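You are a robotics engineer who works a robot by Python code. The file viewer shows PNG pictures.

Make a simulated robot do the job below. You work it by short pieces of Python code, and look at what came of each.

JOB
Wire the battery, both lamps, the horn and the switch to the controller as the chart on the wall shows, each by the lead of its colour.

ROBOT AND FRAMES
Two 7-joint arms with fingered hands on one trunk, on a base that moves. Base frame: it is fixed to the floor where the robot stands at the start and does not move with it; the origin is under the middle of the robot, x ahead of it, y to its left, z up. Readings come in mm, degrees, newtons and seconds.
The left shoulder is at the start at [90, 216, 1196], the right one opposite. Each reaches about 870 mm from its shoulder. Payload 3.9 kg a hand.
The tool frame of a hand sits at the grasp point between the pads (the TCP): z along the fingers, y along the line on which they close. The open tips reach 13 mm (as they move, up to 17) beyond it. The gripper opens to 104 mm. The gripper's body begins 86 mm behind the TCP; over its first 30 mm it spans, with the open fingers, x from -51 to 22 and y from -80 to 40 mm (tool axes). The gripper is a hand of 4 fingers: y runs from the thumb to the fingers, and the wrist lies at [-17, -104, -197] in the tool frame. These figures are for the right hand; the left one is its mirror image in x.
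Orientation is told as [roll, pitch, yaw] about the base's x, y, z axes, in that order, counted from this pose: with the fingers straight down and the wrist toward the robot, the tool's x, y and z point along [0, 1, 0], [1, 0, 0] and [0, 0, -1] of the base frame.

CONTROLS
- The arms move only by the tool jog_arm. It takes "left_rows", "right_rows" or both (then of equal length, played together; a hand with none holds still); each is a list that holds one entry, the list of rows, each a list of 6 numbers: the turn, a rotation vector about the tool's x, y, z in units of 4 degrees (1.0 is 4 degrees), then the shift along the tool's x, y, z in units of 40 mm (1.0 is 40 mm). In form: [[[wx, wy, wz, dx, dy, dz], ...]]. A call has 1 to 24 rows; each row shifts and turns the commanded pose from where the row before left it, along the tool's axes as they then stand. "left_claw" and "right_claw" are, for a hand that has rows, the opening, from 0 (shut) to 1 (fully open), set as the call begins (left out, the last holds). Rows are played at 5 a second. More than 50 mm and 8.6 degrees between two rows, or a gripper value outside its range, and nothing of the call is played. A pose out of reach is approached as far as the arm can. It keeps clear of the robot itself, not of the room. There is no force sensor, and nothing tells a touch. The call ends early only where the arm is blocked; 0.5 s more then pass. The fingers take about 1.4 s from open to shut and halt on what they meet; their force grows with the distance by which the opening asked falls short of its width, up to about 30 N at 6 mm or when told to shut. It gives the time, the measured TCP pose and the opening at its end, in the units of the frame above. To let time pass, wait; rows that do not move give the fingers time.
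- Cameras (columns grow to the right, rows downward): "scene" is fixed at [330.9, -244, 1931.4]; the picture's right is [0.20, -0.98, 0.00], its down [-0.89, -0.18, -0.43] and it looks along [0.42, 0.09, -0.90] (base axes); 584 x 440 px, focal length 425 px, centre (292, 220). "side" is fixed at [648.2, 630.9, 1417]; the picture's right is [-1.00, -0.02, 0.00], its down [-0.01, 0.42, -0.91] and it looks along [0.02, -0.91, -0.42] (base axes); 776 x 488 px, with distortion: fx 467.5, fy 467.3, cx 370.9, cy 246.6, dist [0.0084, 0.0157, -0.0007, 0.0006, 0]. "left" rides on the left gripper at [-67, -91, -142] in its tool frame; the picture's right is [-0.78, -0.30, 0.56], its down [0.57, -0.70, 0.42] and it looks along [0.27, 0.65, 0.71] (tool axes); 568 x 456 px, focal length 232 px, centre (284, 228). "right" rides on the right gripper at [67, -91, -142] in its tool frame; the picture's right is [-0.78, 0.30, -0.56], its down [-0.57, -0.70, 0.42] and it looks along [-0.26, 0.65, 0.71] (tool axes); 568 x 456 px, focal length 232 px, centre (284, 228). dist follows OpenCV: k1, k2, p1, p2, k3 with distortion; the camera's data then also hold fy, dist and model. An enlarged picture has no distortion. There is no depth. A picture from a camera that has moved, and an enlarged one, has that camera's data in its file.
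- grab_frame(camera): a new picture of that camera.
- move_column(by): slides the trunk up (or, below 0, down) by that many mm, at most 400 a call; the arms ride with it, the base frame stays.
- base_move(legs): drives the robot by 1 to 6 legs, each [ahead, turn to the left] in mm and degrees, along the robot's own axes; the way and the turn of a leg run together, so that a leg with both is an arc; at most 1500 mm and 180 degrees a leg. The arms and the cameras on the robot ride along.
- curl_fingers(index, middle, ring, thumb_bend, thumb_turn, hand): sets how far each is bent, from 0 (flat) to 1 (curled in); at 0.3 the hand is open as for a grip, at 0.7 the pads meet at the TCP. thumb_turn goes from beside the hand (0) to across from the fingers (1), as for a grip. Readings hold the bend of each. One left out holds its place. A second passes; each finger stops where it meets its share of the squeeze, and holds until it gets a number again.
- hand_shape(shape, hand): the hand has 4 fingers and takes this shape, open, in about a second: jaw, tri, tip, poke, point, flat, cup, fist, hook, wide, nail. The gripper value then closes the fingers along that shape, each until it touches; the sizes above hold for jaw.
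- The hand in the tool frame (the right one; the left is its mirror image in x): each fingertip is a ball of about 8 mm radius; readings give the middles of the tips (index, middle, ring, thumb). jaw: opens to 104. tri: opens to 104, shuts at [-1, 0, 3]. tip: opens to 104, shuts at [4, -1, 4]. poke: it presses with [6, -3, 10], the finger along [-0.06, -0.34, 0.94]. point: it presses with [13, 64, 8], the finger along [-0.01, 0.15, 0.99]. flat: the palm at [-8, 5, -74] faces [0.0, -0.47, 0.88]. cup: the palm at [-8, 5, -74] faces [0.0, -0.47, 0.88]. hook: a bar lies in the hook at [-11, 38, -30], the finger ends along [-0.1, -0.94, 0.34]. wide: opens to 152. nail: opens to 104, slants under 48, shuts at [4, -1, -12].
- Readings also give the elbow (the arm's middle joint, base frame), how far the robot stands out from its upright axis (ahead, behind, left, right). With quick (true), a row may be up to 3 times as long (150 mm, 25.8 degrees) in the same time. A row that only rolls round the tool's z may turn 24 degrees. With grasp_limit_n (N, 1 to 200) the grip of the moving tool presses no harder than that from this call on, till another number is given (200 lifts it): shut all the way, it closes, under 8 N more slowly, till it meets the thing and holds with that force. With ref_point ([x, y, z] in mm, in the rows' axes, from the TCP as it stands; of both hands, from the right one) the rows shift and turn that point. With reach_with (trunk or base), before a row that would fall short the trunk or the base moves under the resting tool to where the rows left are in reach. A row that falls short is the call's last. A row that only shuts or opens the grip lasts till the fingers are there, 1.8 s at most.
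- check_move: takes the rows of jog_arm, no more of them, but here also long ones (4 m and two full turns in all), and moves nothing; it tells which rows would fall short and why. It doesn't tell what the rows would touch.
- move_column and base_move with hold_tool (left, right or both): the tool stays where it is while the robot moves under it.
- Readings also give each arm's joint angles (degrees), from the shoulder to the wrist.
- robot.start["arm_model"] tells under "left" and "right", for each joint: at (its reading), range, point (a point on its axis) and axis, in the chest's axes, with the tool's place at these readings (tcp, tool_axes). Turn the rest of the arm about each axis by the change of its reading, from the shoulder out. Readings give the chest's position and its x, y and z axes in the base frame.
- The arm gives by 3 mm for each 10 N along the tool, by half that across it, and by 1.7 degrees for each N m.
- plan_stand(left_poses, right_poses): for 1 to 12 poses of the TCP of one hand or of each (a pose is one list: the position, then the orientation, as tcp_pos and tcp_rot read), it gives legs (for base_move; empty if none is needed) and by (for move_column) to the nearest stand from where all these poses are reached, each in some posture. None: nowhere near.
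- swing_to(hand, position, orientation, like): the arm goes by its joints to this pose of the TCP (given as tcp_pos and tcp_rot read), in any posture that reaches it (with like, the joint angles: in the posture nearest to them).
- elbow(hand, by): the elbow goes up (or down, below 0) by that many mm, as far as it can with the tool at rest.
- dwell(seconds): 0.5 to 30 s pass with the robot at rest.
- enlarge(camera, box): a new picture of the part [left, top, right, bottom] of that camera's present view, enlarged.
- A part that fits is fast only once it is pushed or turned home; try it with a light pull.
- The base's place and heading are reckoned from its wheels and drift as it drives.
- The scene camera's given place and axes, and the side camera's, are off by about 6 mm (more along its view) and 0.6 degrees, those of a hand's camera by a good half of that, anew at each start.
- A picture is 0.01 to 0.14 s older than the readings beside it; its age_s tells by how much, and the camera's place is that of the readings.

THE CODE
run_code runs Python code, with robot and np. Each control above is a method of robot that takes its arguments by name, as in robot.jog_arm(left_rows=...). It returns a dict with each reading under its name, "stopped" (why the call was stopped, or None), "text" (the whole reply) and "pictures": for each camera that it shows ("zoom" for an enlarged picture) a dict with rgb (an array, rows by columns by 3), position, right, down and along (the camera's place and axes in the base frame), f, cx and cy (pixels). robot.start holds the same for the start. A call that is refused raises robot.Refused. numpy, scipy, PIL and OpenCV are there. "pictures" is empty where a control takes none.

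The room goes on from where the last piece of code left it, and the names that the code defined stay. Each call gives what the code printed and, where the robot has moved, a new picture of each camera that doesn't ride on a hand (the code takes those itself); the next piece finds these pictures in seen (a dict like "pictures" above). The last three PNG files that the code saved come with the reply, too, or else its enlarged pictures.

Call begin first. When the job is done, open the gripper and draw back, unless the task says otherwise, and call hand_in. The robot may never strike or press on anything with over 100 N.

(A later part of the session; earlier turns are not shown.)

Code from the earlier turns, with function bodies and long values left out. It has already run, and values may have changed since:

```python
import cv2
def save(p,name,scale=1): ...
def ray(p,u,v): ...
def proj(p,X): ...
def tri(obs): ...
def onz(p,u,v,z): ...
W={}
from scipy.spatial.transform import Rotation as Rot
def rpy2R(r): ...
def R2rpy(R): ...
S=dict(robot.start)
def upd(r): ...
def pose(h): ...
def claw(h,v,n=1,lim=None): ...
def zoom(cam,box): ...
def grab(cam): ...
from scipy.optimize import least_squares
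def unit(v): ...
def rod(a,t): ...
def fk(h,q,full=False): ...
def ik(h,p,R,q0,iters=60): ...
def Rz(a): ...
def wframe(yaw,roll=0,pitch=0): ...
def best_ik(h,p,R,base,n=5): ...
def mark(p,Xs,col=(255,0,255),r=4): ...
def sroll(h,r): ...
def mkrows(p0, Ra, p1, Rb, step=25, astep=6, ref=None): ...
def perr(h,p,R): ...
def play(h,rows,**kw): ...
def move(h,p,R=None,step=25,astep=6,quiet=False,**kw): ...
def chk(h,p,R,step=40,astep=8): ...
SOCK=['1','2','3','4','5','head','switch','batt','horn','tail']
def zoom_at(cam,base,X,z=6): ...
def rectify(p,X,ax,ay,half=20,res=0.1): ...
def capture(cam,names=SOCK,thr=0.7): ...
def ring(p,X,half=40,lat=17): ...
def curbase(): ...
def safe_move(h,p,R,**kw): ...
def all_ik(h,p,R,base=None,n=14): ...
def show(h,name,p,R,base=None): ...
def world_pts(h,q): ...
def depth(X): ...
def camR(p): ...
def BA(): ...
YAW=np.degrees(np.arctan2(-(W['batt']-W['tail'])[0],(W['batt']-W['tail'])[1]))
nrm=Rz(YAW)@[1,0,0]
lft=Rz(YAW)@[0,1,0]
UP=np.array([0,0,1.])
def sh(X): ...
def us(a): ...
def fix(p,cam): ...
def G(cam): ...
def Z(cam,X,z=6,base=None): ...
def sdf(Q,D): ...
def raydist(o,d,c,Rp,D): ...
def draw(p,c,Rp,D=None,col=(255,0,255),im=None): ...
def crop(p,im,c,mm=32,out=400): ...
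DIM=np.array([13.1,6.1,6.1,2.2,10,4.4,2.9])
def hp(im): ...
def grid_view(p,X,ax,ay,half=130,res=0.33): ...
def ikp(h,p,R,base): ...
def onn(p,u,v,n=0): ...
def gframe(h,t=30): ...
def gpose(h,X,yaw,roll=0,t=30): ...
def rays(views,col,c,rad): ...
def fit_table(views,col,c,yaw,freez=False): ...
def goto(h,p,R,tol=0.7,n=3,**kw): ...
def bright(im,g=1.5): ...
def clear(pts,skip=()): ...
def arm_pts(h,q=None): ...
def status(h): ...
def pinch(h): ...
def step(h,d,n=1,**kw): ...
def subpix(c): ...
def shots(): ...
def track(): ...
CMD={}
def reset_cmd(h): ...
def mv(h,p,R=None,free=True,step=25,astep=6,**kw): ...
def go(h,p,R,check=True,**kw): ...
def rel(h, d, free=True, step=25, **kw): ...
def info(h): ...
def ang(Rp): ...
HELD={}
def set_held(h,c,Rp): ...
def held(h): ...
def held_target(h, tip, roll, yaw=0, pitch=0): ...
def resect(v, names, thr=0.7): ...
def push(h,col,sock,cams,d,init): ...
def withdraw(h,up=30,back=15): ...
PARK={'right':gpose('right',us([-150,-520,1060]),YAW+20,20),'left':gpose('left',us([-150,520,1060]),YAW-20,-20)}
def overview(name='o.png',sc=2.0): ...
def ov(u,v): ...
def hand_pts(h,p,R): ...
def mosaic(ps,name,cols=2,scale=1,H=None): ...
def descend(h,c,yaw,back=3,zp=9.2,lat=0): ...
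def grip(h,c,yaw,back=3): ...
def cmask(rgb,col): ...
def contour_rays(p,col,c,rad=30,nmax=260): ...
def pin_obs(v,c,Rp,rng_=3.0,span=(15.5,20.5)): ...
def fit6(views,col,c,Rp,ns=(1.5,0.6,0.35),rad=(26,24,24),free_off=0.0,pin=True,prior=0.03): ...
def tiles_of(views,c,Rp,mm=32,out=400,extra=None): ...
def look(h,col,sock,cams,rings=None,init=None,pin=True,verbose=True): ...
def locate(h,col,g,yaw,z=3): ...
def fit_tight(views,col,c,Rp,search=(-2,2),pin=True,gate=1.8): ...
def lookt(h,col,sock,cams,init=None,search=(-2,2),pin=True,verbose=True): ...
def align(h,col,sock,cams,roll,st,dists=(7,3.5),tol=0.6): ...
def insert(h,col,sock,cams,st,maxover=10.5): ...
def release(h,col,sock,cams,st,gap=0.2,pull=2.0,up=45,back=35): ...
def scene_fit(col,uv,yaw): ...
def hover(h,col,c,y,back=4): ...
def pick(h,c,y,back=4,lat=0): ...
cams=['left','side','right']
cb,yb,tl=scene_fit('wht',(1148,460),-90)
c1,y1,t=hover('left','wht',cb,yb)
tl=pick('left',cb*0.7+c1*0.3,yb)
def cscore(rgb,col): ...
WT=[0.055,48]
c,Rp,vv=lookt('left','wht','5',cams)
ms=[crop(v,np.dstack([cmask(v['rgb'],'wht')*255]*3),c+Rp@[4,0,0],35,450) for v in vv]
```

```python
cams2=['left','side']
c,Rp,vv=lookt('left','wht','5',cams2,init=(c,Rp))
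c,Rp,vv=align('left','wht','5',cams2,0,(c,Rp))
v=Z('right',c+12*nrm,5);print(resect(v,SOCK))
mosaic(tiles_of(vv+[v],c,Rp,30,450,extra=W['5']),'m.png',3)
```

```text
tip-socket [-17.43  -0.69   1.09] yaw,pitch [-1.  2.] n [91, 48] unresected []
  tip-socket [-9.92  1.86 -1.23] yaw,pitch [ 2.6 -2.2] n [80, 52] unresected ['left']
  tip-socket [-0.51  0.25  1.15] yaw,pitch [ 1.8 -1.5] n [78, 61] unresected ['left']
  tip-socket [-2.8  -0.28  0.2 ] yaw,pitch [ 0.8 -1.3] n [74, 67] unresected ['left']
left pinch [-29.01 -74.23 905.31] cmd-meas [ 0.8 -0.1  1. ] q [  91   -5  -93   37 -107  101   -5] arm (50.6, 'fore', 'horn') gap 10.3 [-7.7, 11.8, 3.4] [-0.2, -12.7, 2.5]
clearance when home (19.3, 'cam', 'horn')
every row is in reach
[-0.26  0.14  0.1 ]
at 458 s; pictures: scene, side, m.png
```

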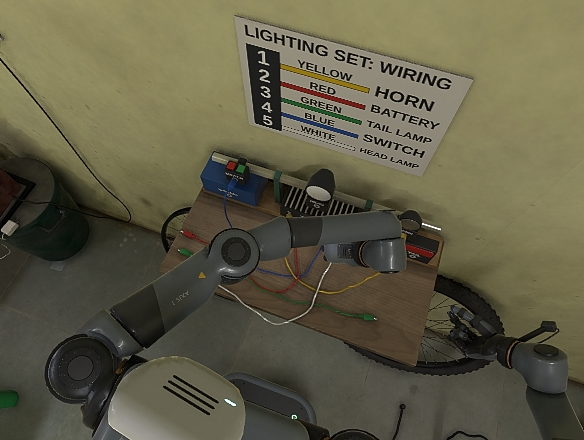

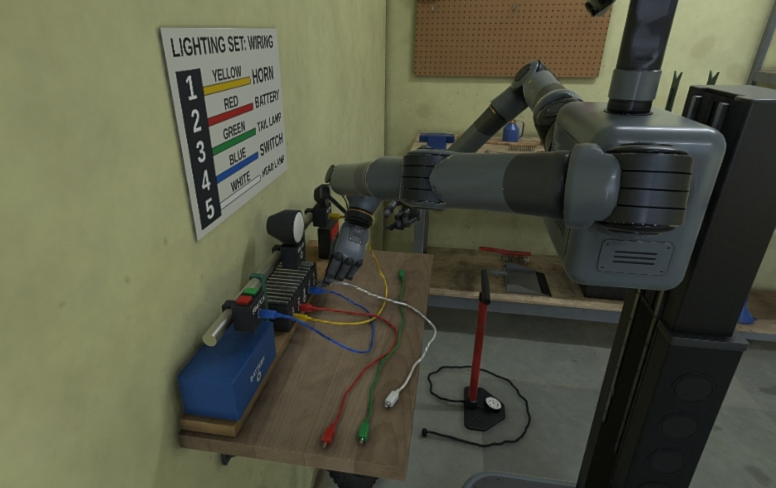

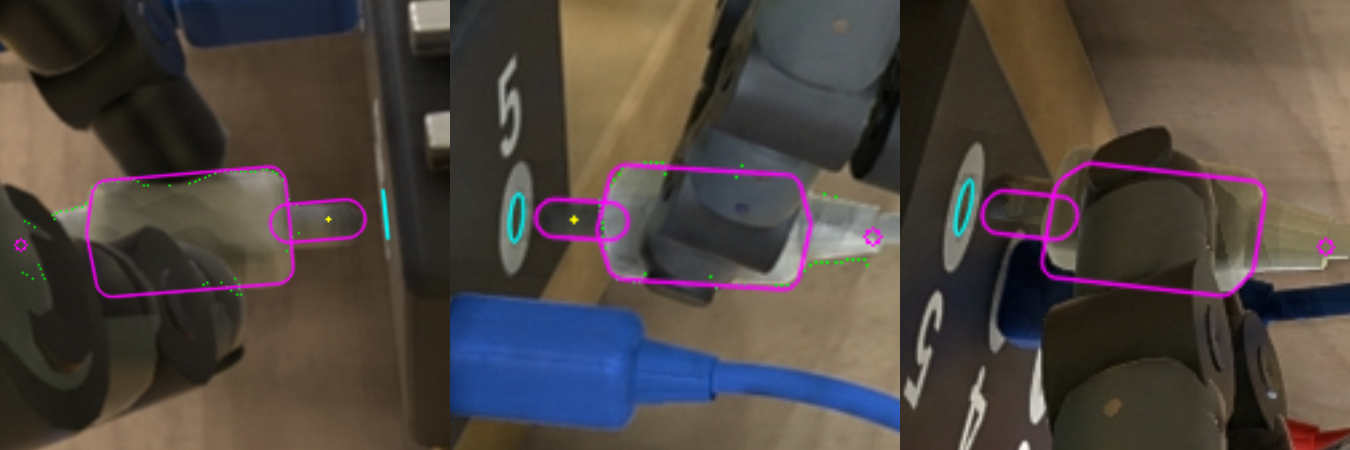

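```python
_cs=cscore
def cmask(rgb,col,cam=None):
    if col=='wht': WT[:]={'right':[0.075,36],'side':[0.045,60],'left':[0.06,45]}.get(cam or CURCAM[0],[0.055,60])
    m=cv2.morphologyEx((cscore(rgb,col)>0).astype('u1'),cv2.MORPH_CLOSE,np.ones((5,5),'u1'));return cv2.morphologyEx(m,cv2.MORPH_OPEN,np.ones((3,3),'u1'))
CURCAM=['side'];_cr=contour_rays
def contour_rays(p,col,c,rad=30,nmax=260):
    CURCAM[0]=p['cam'];return _cr(p,col,c,rad,nmax*(2 if col=='wht' else 1))
c,Rp,vv=lookt('left','wht','5',cams,init=(c-2*lft-1.1*UP,Rp))
ms=[crop(v,np.dstack([cmask(v['rgb'],'wht',v['cam'])*255]*3),c+Rp@[4,0,0],30,450) for v in vv]
mosaic(tiles_of(vv,c,Rp,30,450,extra=W['5'])+ms,'m.png',3)
```

```text
tip-socket [-2.36 -1.61 -0.83] yaw,pitch [ 2.9 -1.5] n [130, 152, 54] unresected ['left']
at 458 s; pictures: m.png
```

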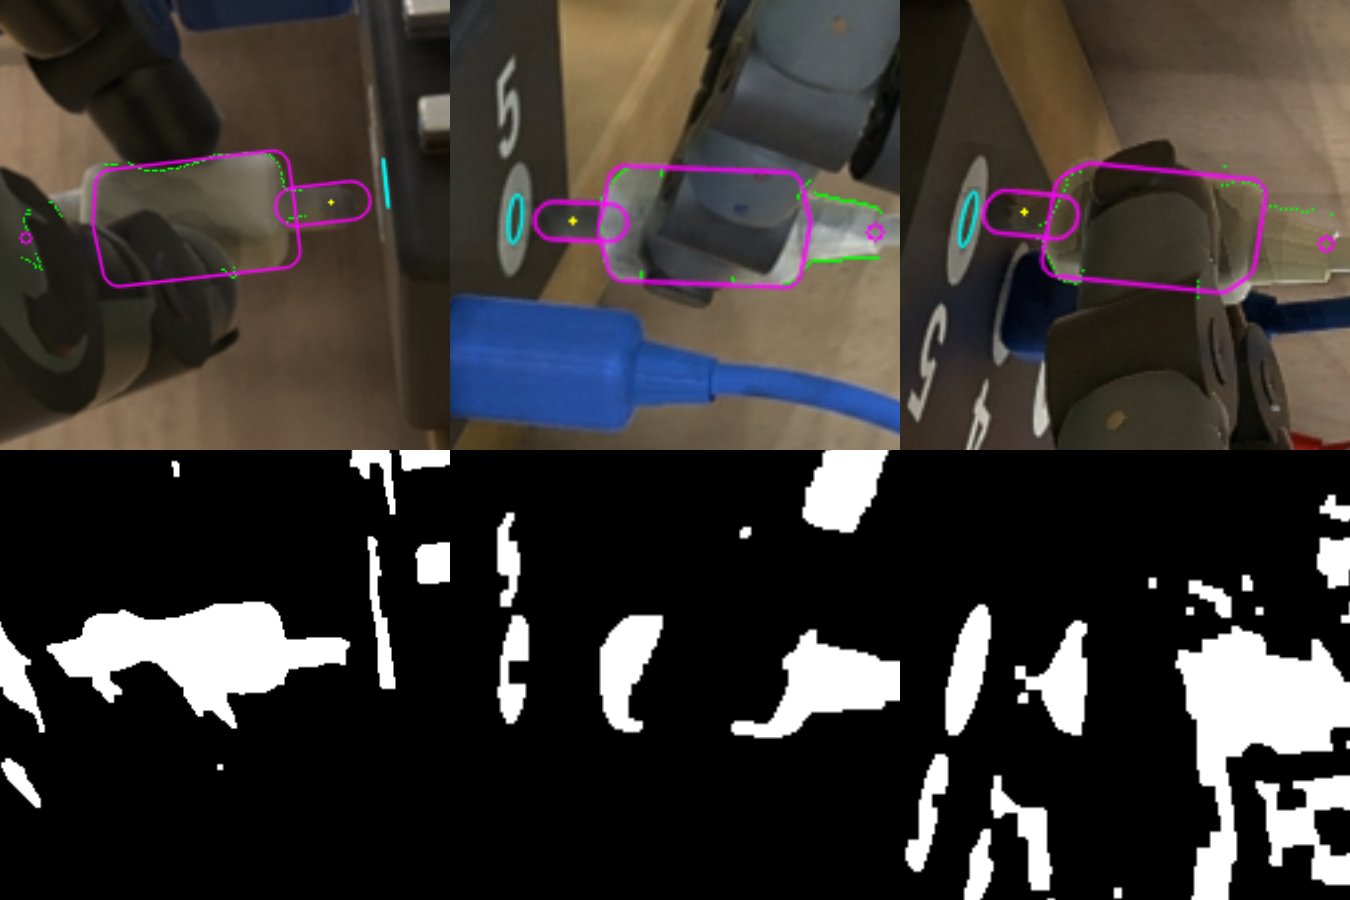

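```python
cams2=['side','right']
c,Rp,vv=lookt('left','wht','5',cams2,init=(c,held('left')[1]))
for i in range(5):
    e=sh(c+23*Rp[:,0])-sh(W['5']);set_held('left',c,Rp)
    if np.hypot(e[1],e[2])<0.6 or np.hypot(e[1],e[2])>3: break
    rel('left',[-3.2-e[0],-0.8*e[1],-0.8*e[2]],free=False);c,Rp,vv=lookt('left','wht','5',cams2)
tl=tiles_of(vv,c,Rp,30,400,extra=W['5'])
e=sh(c+23*Rp[:,0])-sh(W['5'])
if np.hypot(e[1],e[2])<0.7:
    set_held('left',c,Rp);c,Rp,vv,ok=insert('left','wht','5',cams2,(c,Rp));print(ok)
    tl+=tiles_of(vv,c,Rp,30,400,extra=W['5'])
mosaic(tl,'m.png',4)
```

```text
tip-socket [-2.3  -1.72 -0.9 ] yaw,pitch [ 3.7 -1.1] n [157, 57] unresected []
  tip-socket [-3.24  1.51  1.08] yaw,pitch [7.3 1.1] n [156, 53] unresected []
  tip-socket [-3.98  2.08  0.55] yaw,pitch [8.7 1.9] n [157, 60] unresected []
  tip-socket [-2.99 -1.12  0.61] yaw,pitch [9.7 2.8] n [152, 54] unresected []
  tip-socket [-2.93  1.4   1.44] yaw,pitch [15.9  6.2] n [153, 52] unresected []
  tip-socket [-4.64  3.15  0.57] yaw,pitch [19.1  8.4] n [134, 50] unresected []
at 461 s; pictures: scene, side, m.png
```

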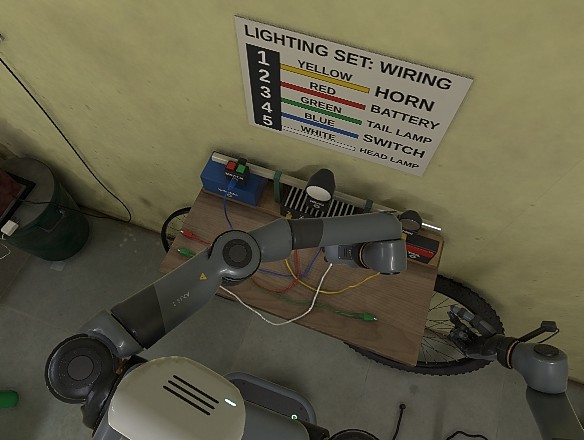

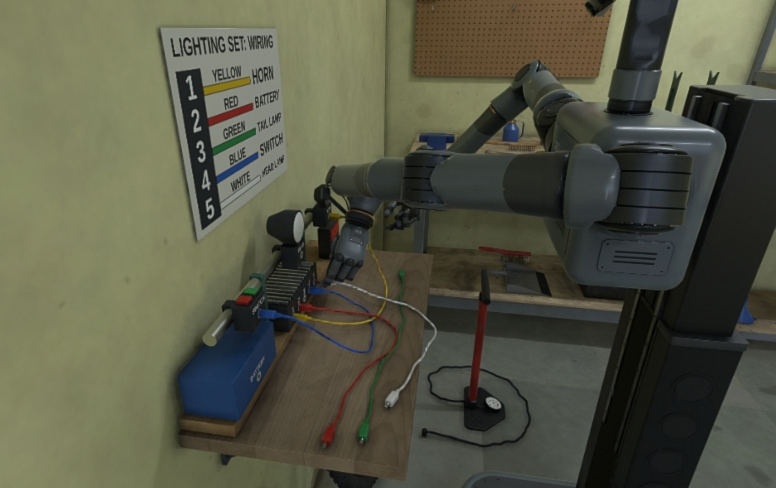

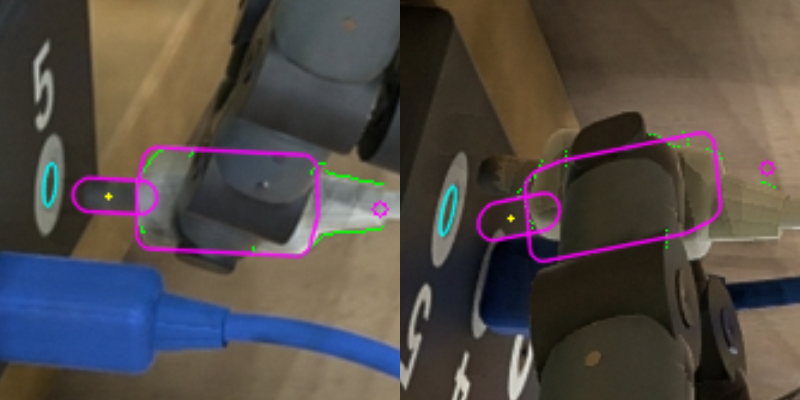

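```python
SEAT={}
def seat_fit(sock,col,roll,cams):
    c=W[sock]-13.55*nrm;Rp=Rz(YAW)@rod(np.array([1.,0,0]),np.radians(roll));vv=[]
    for cam in cams:
        v=Z(cam,c+8*nrm,6 if cam in('side','scene') else 4)
        if v is None: continue
        if cam in('left','right'): v['res']=resect(v,SOCK)
        vv.append(v)
    c,Rp,n=fit_tight(vv,col,c,Rp,(-3,1),False);print(sock,col,sh(c+23*Rp[:,0])-sh(W[sock]),ang(Rp).round(1),n);return c,Rp,vv
c4,R4,v4=seat_fit('4','blue',-8,['side','right']);SEAT['4']=('blue',c4,R4)
ANCH=[]
_resect=resect
def resect(v,names,thr=0.7):
    dv=_resect(v,names,thr)
    if dv is not None or not ANCH: return dv
    O=[];D_=[];K=[];v['keepgrey']=True
    for s_ in ANCH:
        col,c,Rp=SEAT[s_];r=contour_rays(v,col,c,26)
        if r: O.append(r[0]);D_.append(r[1]);K.append((c,Rp))
    v['keepgrey']=False
    if not O: return None
    x=np.zeros(3)
    for fs in(1.5,0.4):
        def f(x):
            e=np.concatenate([raydist(o+x,d,c,Rp,DIM)[0] for o,d,(c,Rp) in zip(O,D_,K)]);return np.r_[np.sign(e)*fs*np.sqrt(np.log1p((e/fs)**2)),x*0.3,(x@v['along'])*3]
        x=least_squares(f,x).x
    if np.linalg.norm(x)>4.5: return None
    v['position']=v['position']+x;return x
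ANCH[:]=['4']
cg_,Gf=gframe('left');HELD['left']=(cg_+Gf@[2.5,-1,2.8],Gf@np.diag([1,-1,-1.]))
c,Rp=held('left');print(sh(c+23*Rp[:,0])-sh(W['5']),ang(Rp))
cams2=['left','side']
c,Rp,vv=lookt('left','wht','5',cams2,init=(c,Rp),search=(-3,3));c,Rp,vv=lookt('left','wht','5',cams2,init=(c,Rp));print(vv[0]['res'])
v=Z('right',c+12*nrm,5);resect(v,SOCK)
mosaic(tiles_of(vv+[v],c,Rp,36,450,extra=W['5'])+tiles_of([vv[0]]+v4,c4,R4,30,450),'m.png',3)
```

```text
4 blue [9.45 0.69 0.44] [0.7 0.8] [238, 62]
[-3.68 -1.87 -2.65] [ 2.6  -4.47]
  tip-socket [-3.83 -3.35 -3.14] yaw,pitch [ 0.9 -2.1] n [134, 166] unresected []
  tip-socket [-3.93 -3.4  -3.32] yaw,pitch [ 0.7 -2.3] n [168, 150] unresected []
[ 0.22 -0.22 -0.01]
at 461 s; pictures: m.png
```

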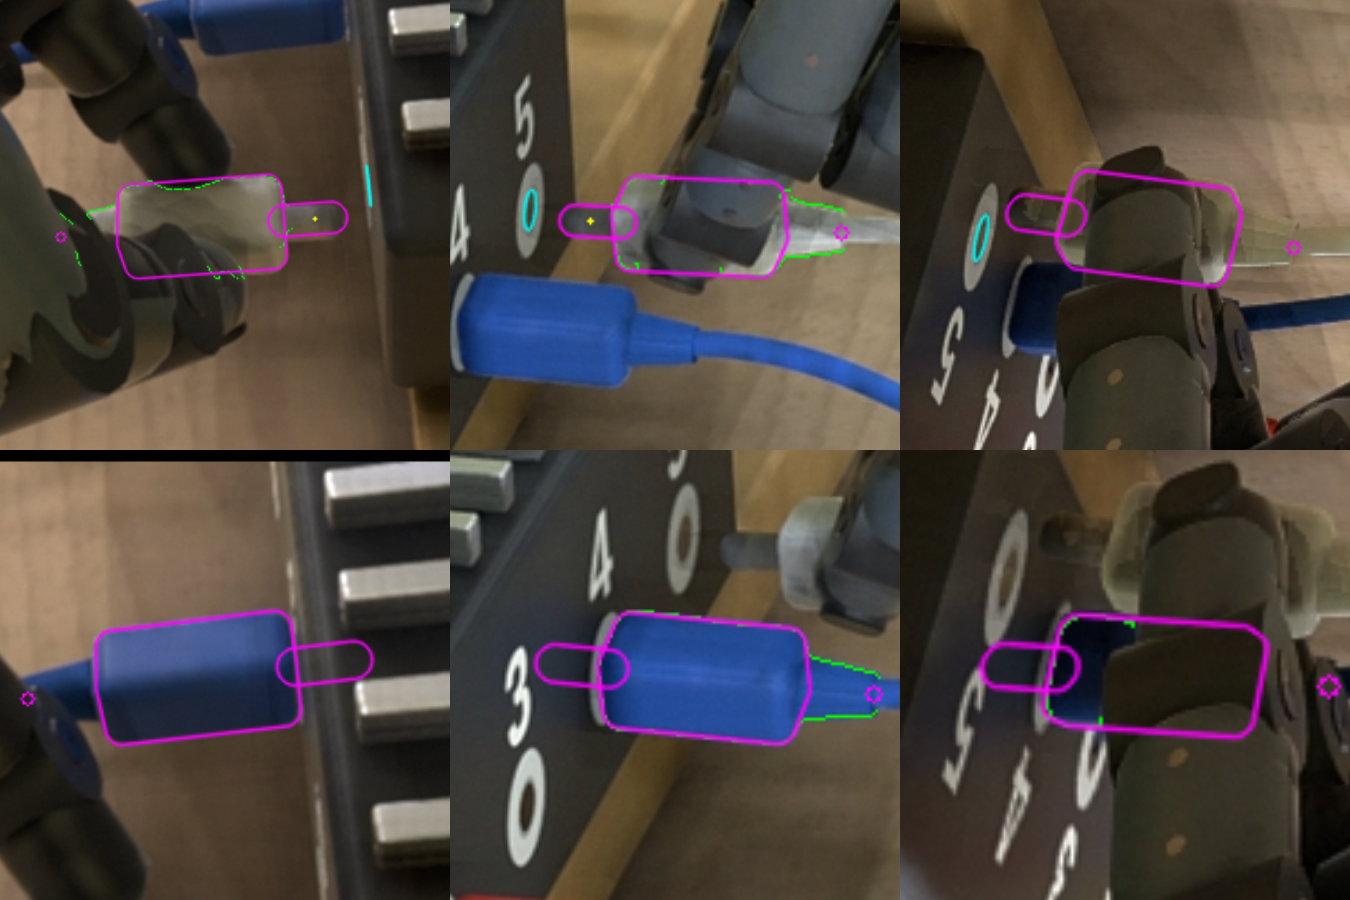

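```python
SEAT['4']=('blue',c4-0.4*lft-0.25*UP,R4)
c,Rp,vv=align('left','wht','5',cams2,0,(c,Rp),dists=(5,3.5))
v=Z('right',c+12*nrm,6);resect(v,SOCK)
mosaic(tiles_of(vv+[v],c,Rp,28,450,extra=W['5']),'m.png',3)
```

```text
tip-socket [-5.16 -0.39 -0.31] yaw,pitch [-0.1 -0.2] n [165, 159] unresected []
  tip-socket [-3.48  1.34 -0.52] yaw,pitch [ 0.6 -0.1] n [157, 163] unresected []
  tip-socket [-3.51 -0.77 -0.35] yaw,pitch [ 0.2 -0.3] n [147, 145] unresected []
  tip-socket [-2.58  0.44 -0.59] yaw,pitch [ 0.6 -0.5] n [155, 164] unresected []
  tip-socket [-3.96 -0.95 -0.03] yaw,pitch [-1.3 -0.3] n [163, 149] unresected []
left pinch [-29.   -71.98 905.66] cmd-meas [-0.3 -0.9  2.4] q [  91   -3  -93   41 -107  101   -2] arm (58.8, 'fore', 'horn') gap 9.6 [-7.8, 11.4, 2.6] [2.1, -11.8, 2.5]
clearance when home (20.6, 'cam', 'horn')
every row is in reach
at 465 s; pictures: scene, side, m.png
```

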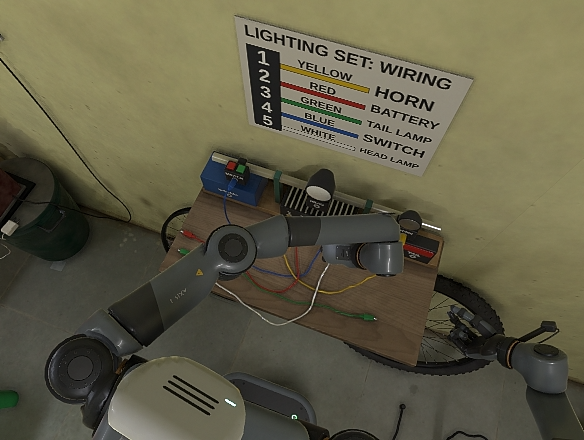

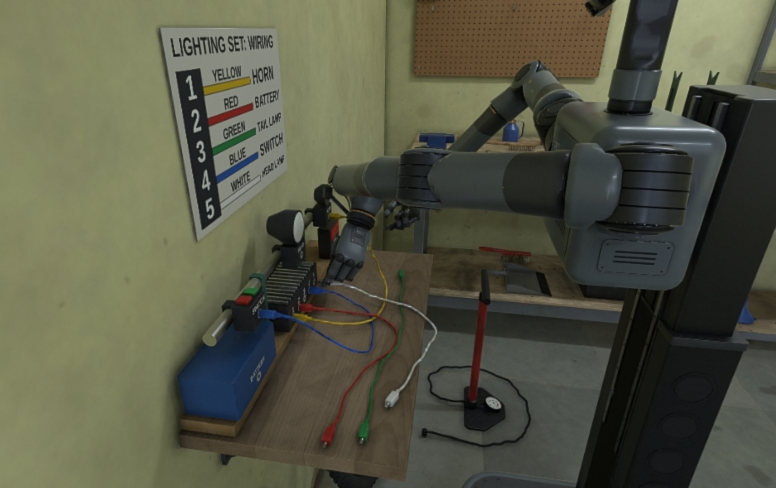

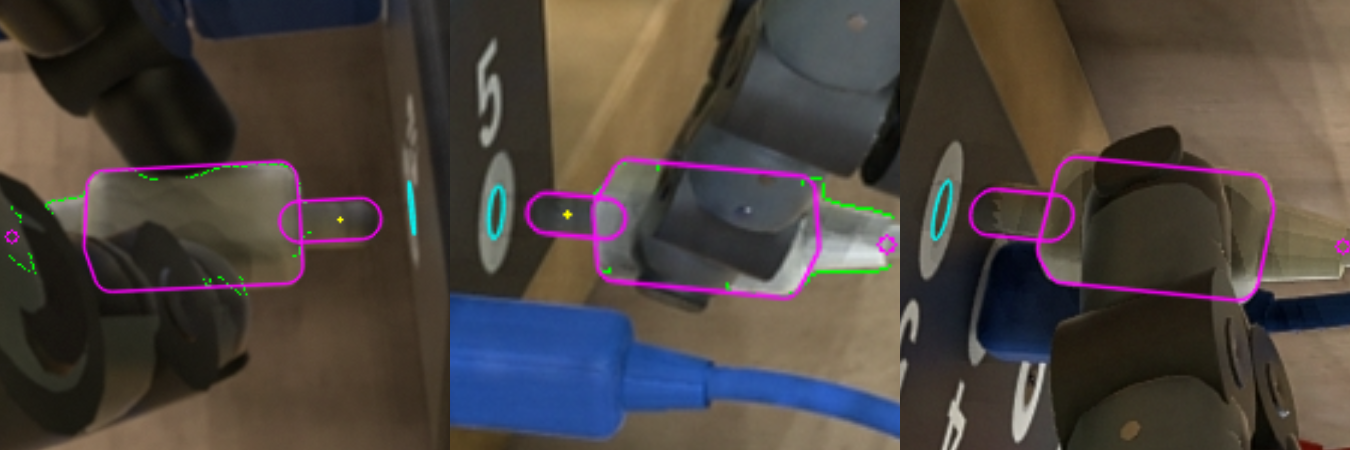

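```python
def insert(h,col,sock,cams,st,maxover=10.5):
    c,Rp=st;dep=lambda c,Rp:(sh(c+23*Rp[:,0])-sh(W[sock]))
    e=dep(c,Rp);got=e[0];ex=dep(*held(h))[0];lat=np.zeros(2);ok=False
    for i in range(16):
        d=(2.0-ex) if i==0 else (2.5 if got<7 else 1.5)
        a=ang(Rp);cor=np.zeros(2) if got<1.5 else np.clip(np.radians(a)*20*0.6,-1,1)*(np.abs(a)>2)
        if i==0: cor=-0.6*e[1:]
        if np.abs(lat+cor).max()>3: cor*=0
        lat+=cor
        r=rel(h,[d,cor[0],cor[1]],free=False,step=1.5);ex+=d;prev=got
        if got>1 or i==0: c=c-0.7*(e[1]*lft+e[2]*UP)
        c,Rp,vv=lookt(h,col,sock,cams,init=(c,Rp),search=(-1,min(ex+1,10.5)-got),pin=False,verbose=False);e=dep(c,Rp);got=e[0]
        print(f'   cmd {ex:5.1f} seen {got:5.2f}',e[1:].round(1),ang(Rp).round(1),'lag',(sh(CMD[h][0])-sh(pose(h)[0])).round(1),'gap',S[h+'_finger_gap'])
        if r.get('stopped'): break
        if prev>8.9 and got>8.9 and got-prev<0.35 and ex-got>7: ok=True;break
        if ex-got>maxover or (got<1.0 and ex-got>4) or np.abs(ang(Rp)).max()>10: break
    return c,Rp,vv,ok
c,Rp,vv,ok=insert('left','wht','5',cams2,(c,Rp));print(ok)
v=Z('right',c+12*nrm,6);resect(v,SOCK)
mosaic(tiles_of(vv+[v],c,Rp,28,400,extra=W['5']),'m.png',3)
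```

```text
cmd   2.0 seen  0.96 [0.2 0.3] [-0.1 -1.8] lag [-0.2 -0.3  0.2] gap 10.1
   cmd   4.5 seen  2.41 [0.7 0.6] [ 0.3 -0.2] lag [ 1.4 -0.1  2.4] gap 9.3
   cmd   7.0 seen  2.67 [0.9 0.6] [-1.1 -0.3] lag [ 1.7 -0.7  2.5] gap 8.2
   cmd   9.5 seen  4.14 [2.  0.9] [ 2.2 -0.7] lag [ 3.7 -0.8  2.3] gap 8.2
   cmd  12.0 seen  4.62 [2.6 1.4] [4.7 0.7] lag [ 5.8 -0.   2.2] gap 8.2
   cmd  14.5 seen  5.07 [2.7 1.5] [6.4 0.9] lag [8.  0.6 0.1] gap 8.2
   cmd  17.0 seen  5.72 [ 0. -0.] [6.2 0. ] lag [9.9 0.9 0.1] gap 8.3
False
at 470 s; pictures: scene, side, m.png
```

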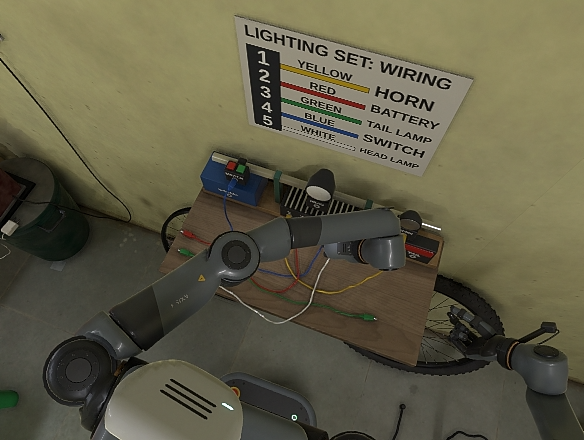

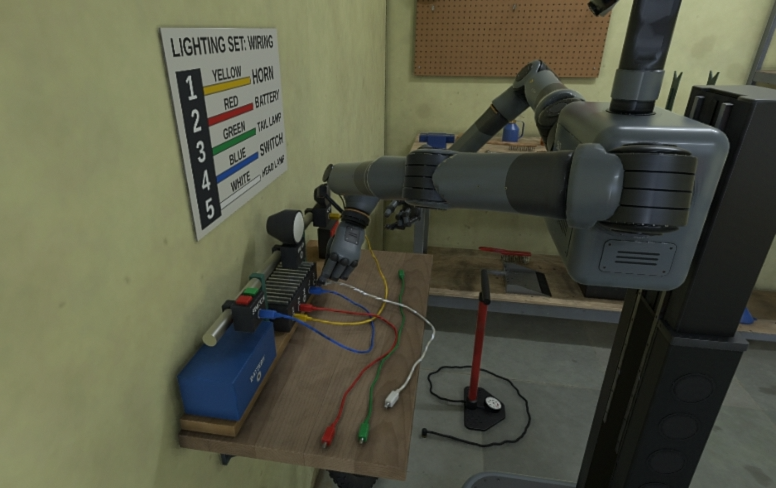

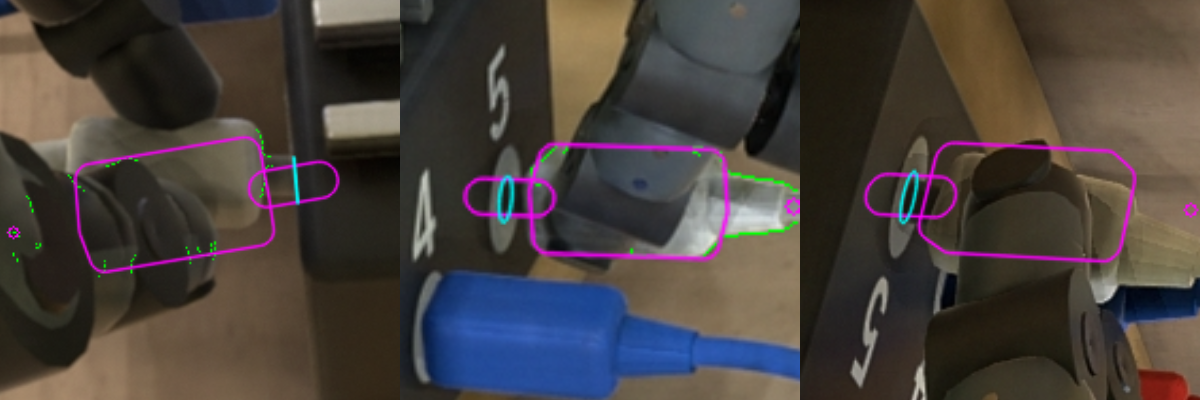

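```python
rel('left',[-4.5,-3.2,-1.5],free=False,step=1.5);info('left')
def hole_fit(h,col,sock,cams,depth,Rp):
    # the pin is in the hole: search the plug's angles about the hole
    vv=[]
    for cam in cams:
        v=Z(cam,W[sock]-8*nrm,3 if cam==h else 6)
        if cam in('left','right'): v['res']=resect(v,SOCK)
        v['keepgrey']=True;vv.append(v)
    rs=[contour_rays(v,col,W[sock]-18*nrm,32,130) for v in vv];o=np.vstack([r[0] for r in rs if r]);d=np.vstack([r[1] for r in rs if r])
    a0=ang(Rp);Rb=Rot.from_rotvec(np.cross(Rp[:,0],nrm)).as_matrix()@Rp;best=[]
    for dp in depth:
        for y in range(-9,10,3):
            for pt in range(-6,7,3):
                R_=Rz(y)@rod(-lft,np.radians(pt))@Rb;c=W[sock]+(dp-23)*R_[:,0]
                best.append((np.exp(-(raydist(o,d,c,R_,DIM)[0]/0.8)**2).sum(),dp,y,pt,c,R_))
    best.sort(key=lambda t:-t[0]);print('  grid',[(int(b[0]),)+b[1:4] for b in best[:3]])
    c,Rp,n=fit_tight(vv,col,best[0][4],best[0][5],(-0.5,0.5),False,gate=1.3)
    print('  tip-socket',sh(c+23*Rp[:,0])-sh(W[sock]),ang(Rp).round(1),n,[v.get('res') for v in vv if 'res' in v]);return c,Rp,vv
c,Rp,vv=hole_fit('left','wht','5',cams2,[3.5,4.5,5.5,6.5],held('left')[1])
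v=Z('right',c+12*nrm,6);resect(v,SOCK)
mosaic(tiles_of(vv+[v],c,Rp,28,450,extra=W['5']),'m.png',3)
```

```text
left pinch [-18.21 -73.2  906.27] cmd-meas [ 5.3 -0.9  0.4] q [  91   -6  -93   35 -108  100   -6] arm (47.6, 'fore', 'horn') gap 8.3 [-7.8, 11.4, 2.6] [0.0, -10.3, 1.8]
  grid [(100, 5.5, 3, 0), (97, 5.5, 0, -3), (92, 5.5, 9, 3)]
  tip-socket [5.59 1.65 0.87] [5.7 1.3] [133, 137] [array([-0.88,  0.16,  0.2 ])]
at 471 s; pictures: scene, side, m.png
```

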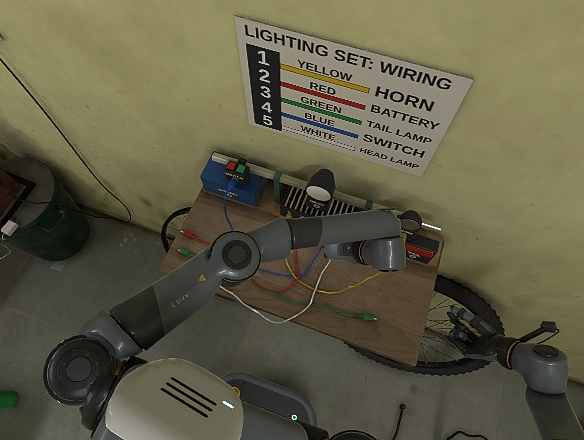

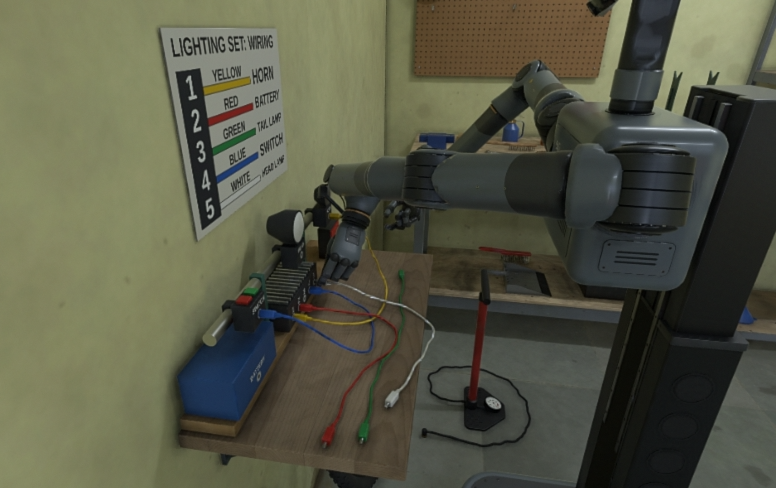

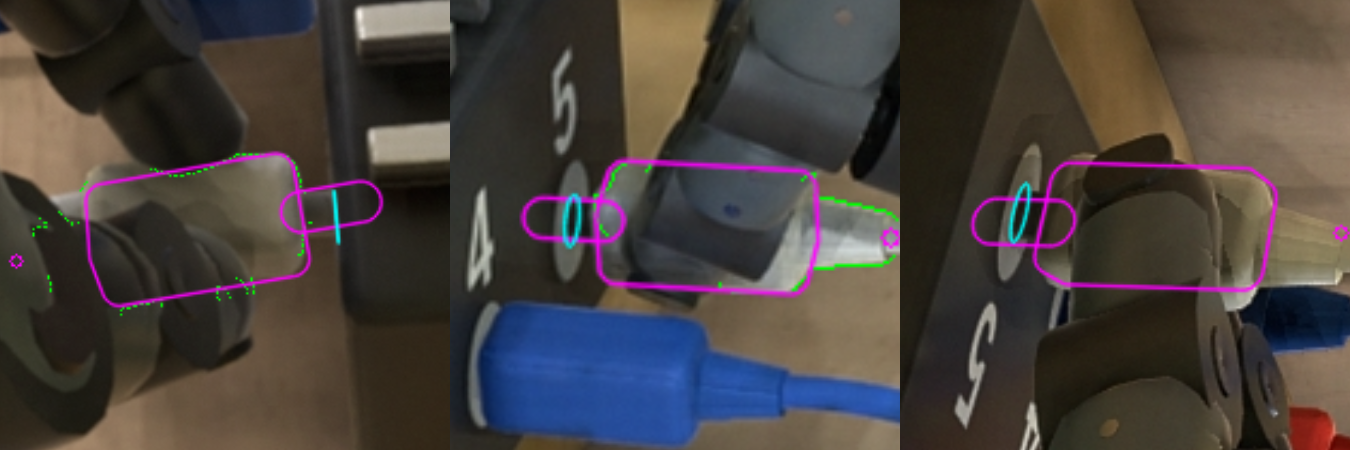

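```python
def side_depth(col,sock,Rp,cam='side',rng_=(2,10.6)):
    v=Z(cam,W[sock]-10*nrm,6);v['keepgrey']=True
    if cam in('left','right'): resect(v,SOCK)
    o,d,_=contour_rays(v,col,W[sock]-20*nrm,30,200);best=[]
    for dp in np.arange(rng_[0],rng_[1],0.25):
        for dz in(-1,0,1):
            c=W[sock]+(dp-23)*nrm+dz*UP;best.append((np.exp(-(raydist(o,d,c,Rp,DIM)[0]/0.7)**2).sum(),dp,dz))
    b=max(best);return b[1],v
Rw=Rz(YAW);prev=0;ex=12.5
for i in range(5):
    d=2 if i==0 else 1.5
    rel('left',[d,0,0],free=False,step=1.5);ex+=d;got,v=side_depth('wht','5',Rw)
    print(ex,got,'lag',(sh(CMD['left'][0])-sh(pose('left')[0])).round(1),S['left_finger_gap'])
    if (got>8.9 and prev>8.9) or ex-got>11.5: break
    prev=got
c=W['5']+(got-23)*nrm;Rp=Rw
vv=[Z('left',c+12*nrm,3),v,Z('right',c+12*nrm,6)];resect(vv[0],SOCK);resect(vv[2],SOCK)
mosaic(tiles_of(vv,c,Rp,28,400,extra=W['5']),'m.png',3)
```

```text
14.5 6.25 lag [ 5.1 -0.6 -0. ] 8.3
16.0 8.5 lag [ 5.5 -0.1 -0.1] 8.3
17.5 8.5 lag [ 6.5 -1.9 -0. ] 8.3
19.0 8.5 lag [ 7.8 -1.9  0.2] 8.3
20.5 8.75 lag [ 7.2 -0.5  1.7] 8.4
at 474 s; pictures: scene, side, m.png
```

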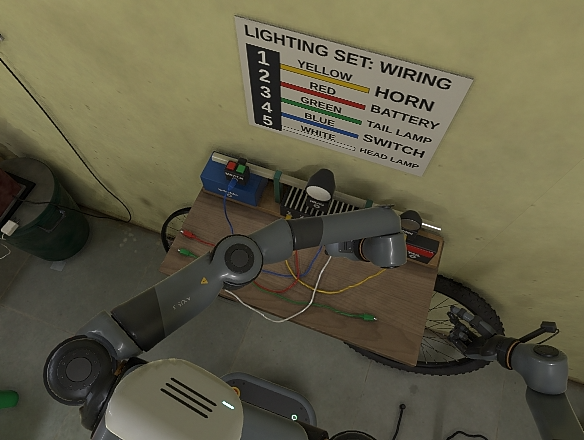

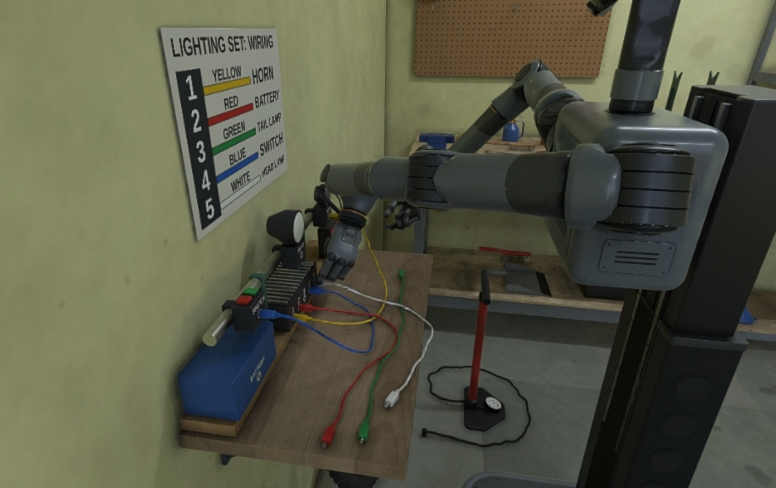

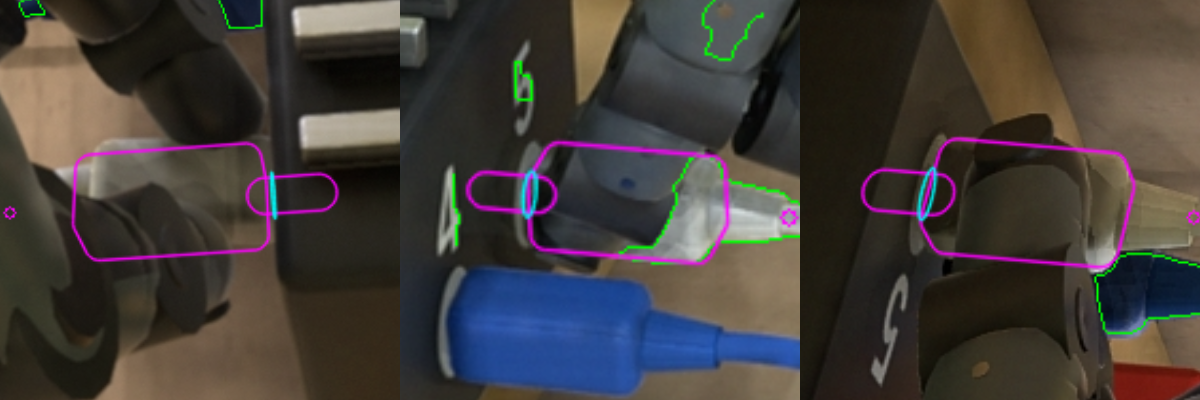

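```python
rel('left',[-10.5,0.7,-0.5],free=False,step=2);print(side_depth('wht','5',Rw)[0],(sh(CMD['left'][0])-sh(pose('left')[0])).round(1))
rel('left',[2,0,0],free=False);claw('left',0.17,3);withdraw('left',45,35);info('left')
ANCH[:]=[]
go('left',*gpose('left',us([-140,40,1060]),YAW-15,-10))
c5,R5,vv=seat_fit('5','wht',0,['side','right','scene'])
mosaic(tiles_of(vv,c5,R5,28,450,extra=W['5']),'m.png',3)
go('left',*gpose('left',us([-150,520,1060]),YAW-20,-20));go('right',*PARK['right']);overview()
```

```text
2.0 [-2.3 -1.2  0.9]
left pinch [-52.33 -74.75 949.92] cmd-meas [0.3 0.6 0.5] q [  95    2  -91   52 -104  105    3] arm (88.0, 'fore', 'horn') gap 19.3 [-8.3, 15.9, 4.1] [-0.7, -17.1, 2.2]
5 wht [10.77 -0.47 -0.49] [-1.5  0.7] [179, 103, 148]
at 491 s; pictures: scene, side, m.png, o.png
```

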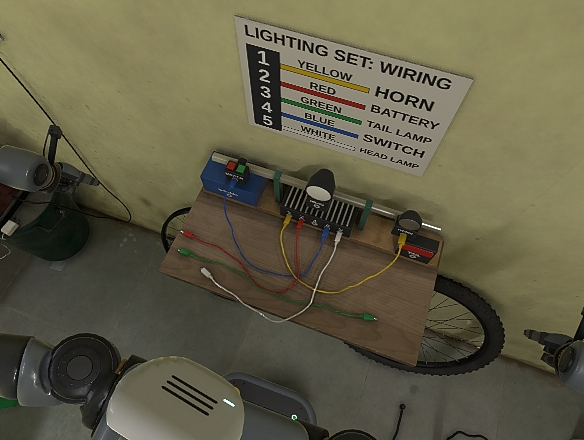

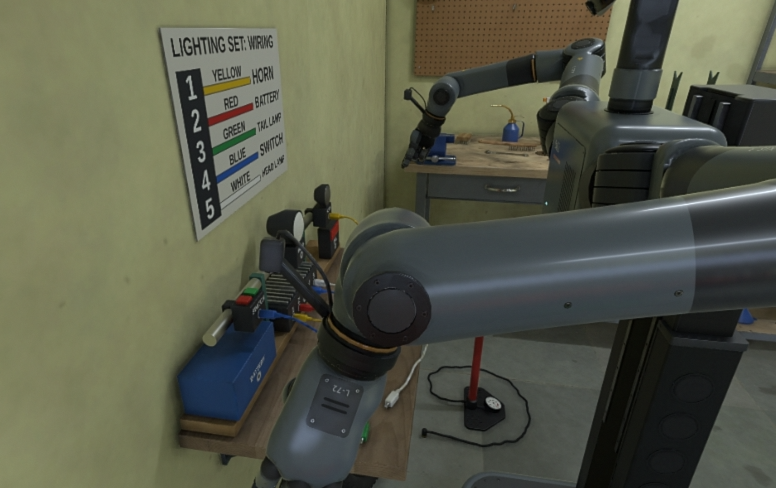

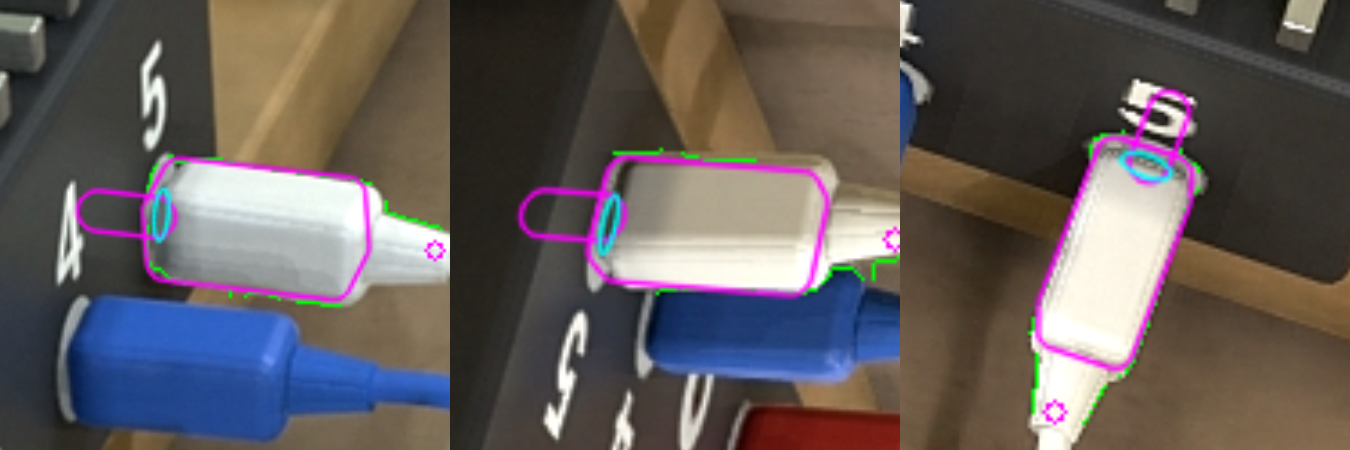

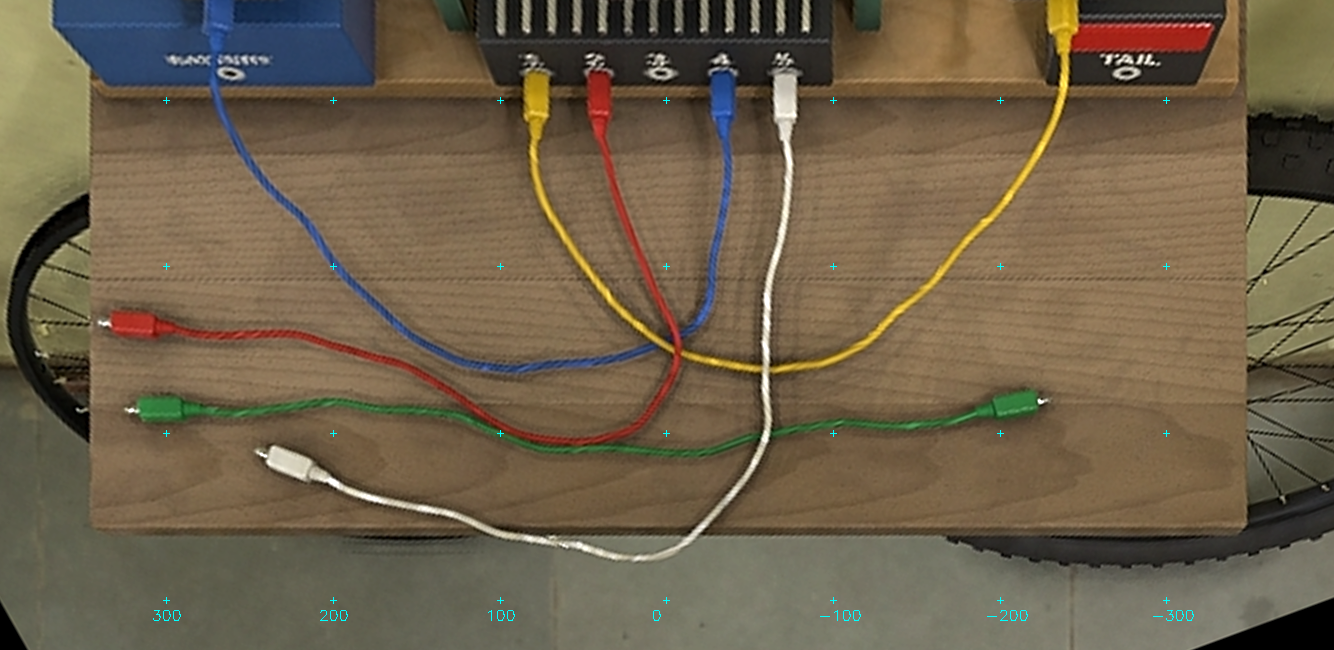

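```python
cb,yb,tl=scene_fit('grn',(160,408),90)
cw,yw,_=scene_fit('wht',(289,463),66)
go('right',*gpose('right',us([-160,-300,1090]),YAW+25,15))
go('right',*gpose('right',us([-180,-50,1070]),YAW+55));
go('right',*gpose('right',us([-200,200,1020]),YAW+85));info('right');status('right')
c1,y1,t=hover('right','grn',cb,yb);tl+=t
assert np.linalg.norm(c1-cb)<3
tl+=pick('right',(cb+c1)/2,yb)
mosaic(tl,'m.png',4)
```

```text
scene [-185.28  302.49  866.6 ] 90.6 0.15
scene [-218.06  225.84  866.6 ] 69.3 0.51
right pinch [-196.75  200.36 1016.7 ] cmd-meas [-1.1 -0.1  1.2] q [  93   22  -78  108 -129   84  -40] arm (217.5, 'fore', 'horn') gap 22.3 [7.9, 17.6, 4.3] [-0.4, -18.3, 3.3]
right elbow [-220. -201. 1266.] arm clear (217.5, 'fore', 'horn') hand clear (158.0, 'ringk', 'table')
clearance at grasp (138.1, 'pip', 'board')
right pinch [-184.42  298.81  903.19] cmd-meas [-0.5 -0.2 -0.9] q [  86    1  -86   80 -138   70  -45] arm (171.2, 'fore', 'table') gap 22.3 [7.9, 17.6, 4.3] [-0.4, -18.3, 3.3]
own [-186.05  303.1   866.6 ] 90.9 0.14
right pinch [-184.63  297.57  869.54] cmd-meas [-1.   1.2  0.3] q [  84   -1  -89   78 -141   68  -43] arm (138.9, 'fore', 'table') gap 22.4 [7.9, 17.6, 4.3] [-0.4, -18.3, 3.3]
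right pinch [-184.6   298.69  870.94] cmd-meas [-1.   0.1 -1.1] q [  84    0  -89   78 -140   68  -43] arm (139.1, 'fore', 'table') gap 9.9 [8.3, 10.5, 4.1] [-1.6, -12.9, 1.8]
right pinch [-185.19  299.21  895.34] cmd-meas [-0.4 -0.3 -0.3] q [  86    1  -87   80 -138   70  -44] arm (163.3, 'fore', 'table') gap 9.8 [8.1, 8.7, 4.0] [0.2, -12.5, 2.9]
at 511 s; pictures: scene, side, m.png
```

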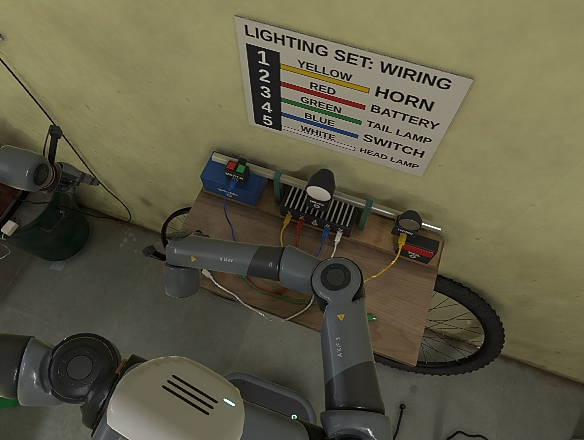

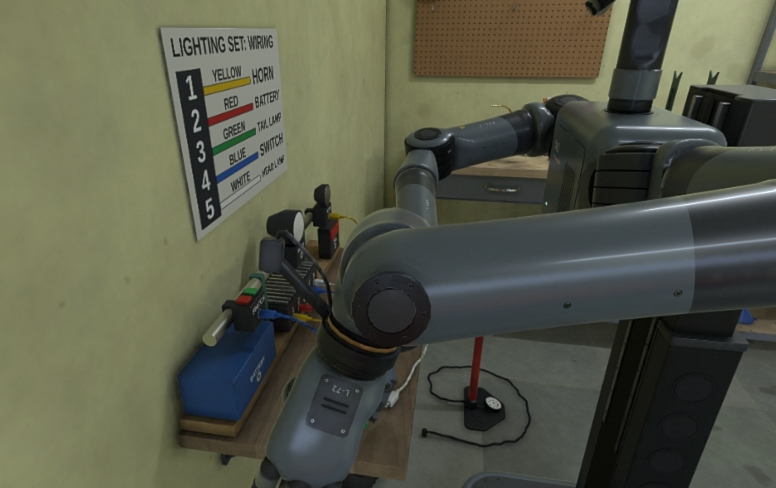

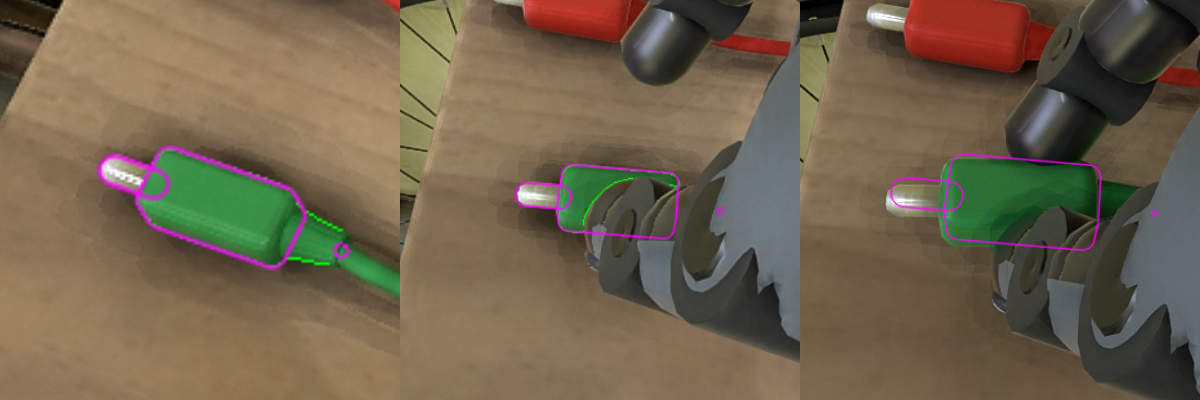

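```python
go('left',*gpose('left',us([-130,470,1010]),YAW,-55))
go('left',*gpose('left',us([-125,410,960]),YAW,-78));info('left');status('left')
go('right',*held_target('right',us([-170,300,985]),0,yaw=85),step=12,astep=4)
go('right',*held_target('right',us([-130,200,1000]),0,yaw=60),step=12,astep=4)
go('right',*held_target('right',us([-85,100,990]),0,yaw=35),step=12,astep=4)
go('right',*held_target('right',us([-55,20,960]),0,yaw=10),step=12,astep=4)
go('right',*held_target('right',us([-28,0,925]),0),step=10,astep=3);info('right');status('right')
cams=['right','side','left']
c,Rp,vv=look('right','grn','3',cams)
mosaic(tiles_of(vv,c,Rp,45,450,extra=W['3']),'m.png',3)
```

```text
left pinch [-127.73  412.3   960.25] cmd-meas [ 1.7 -1.4 -0.2] q [  77  107 -123   94  -14   53 -104] arm (264.8, 'fore', 'wall') gap 19.3 [-8.3, 15.9, 4.1] [-0.7, -17.1, 2.2]
left elbow [-496.  502. 1304.] arm clear (264.8, 'fore', 'wall') hand clear (111.5, 'ringk', 'table')
right pinch [-52.69  -0.08 928.41] cmd-meas [-0.6  0.1 -0.4] q [  92   20  -95   74 -107  102   10] arm (109.8, 'fore', 'lamp') gap 9.6 [8.1, 8.7, 4.0] [0.2, -12.5, 2.9]
right elbow [-219. -191. 1244.] arm clear (109.8, 'fore', 'lamp') hand clear (50.7, 'cam', 'lamp')
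  tip-socket [-23.76   0.01  21.75] yaw,pitch [ 0.9 -2.1] fit 0.14 unresected []
at 524 s; pictures: scene, side, m.png
```

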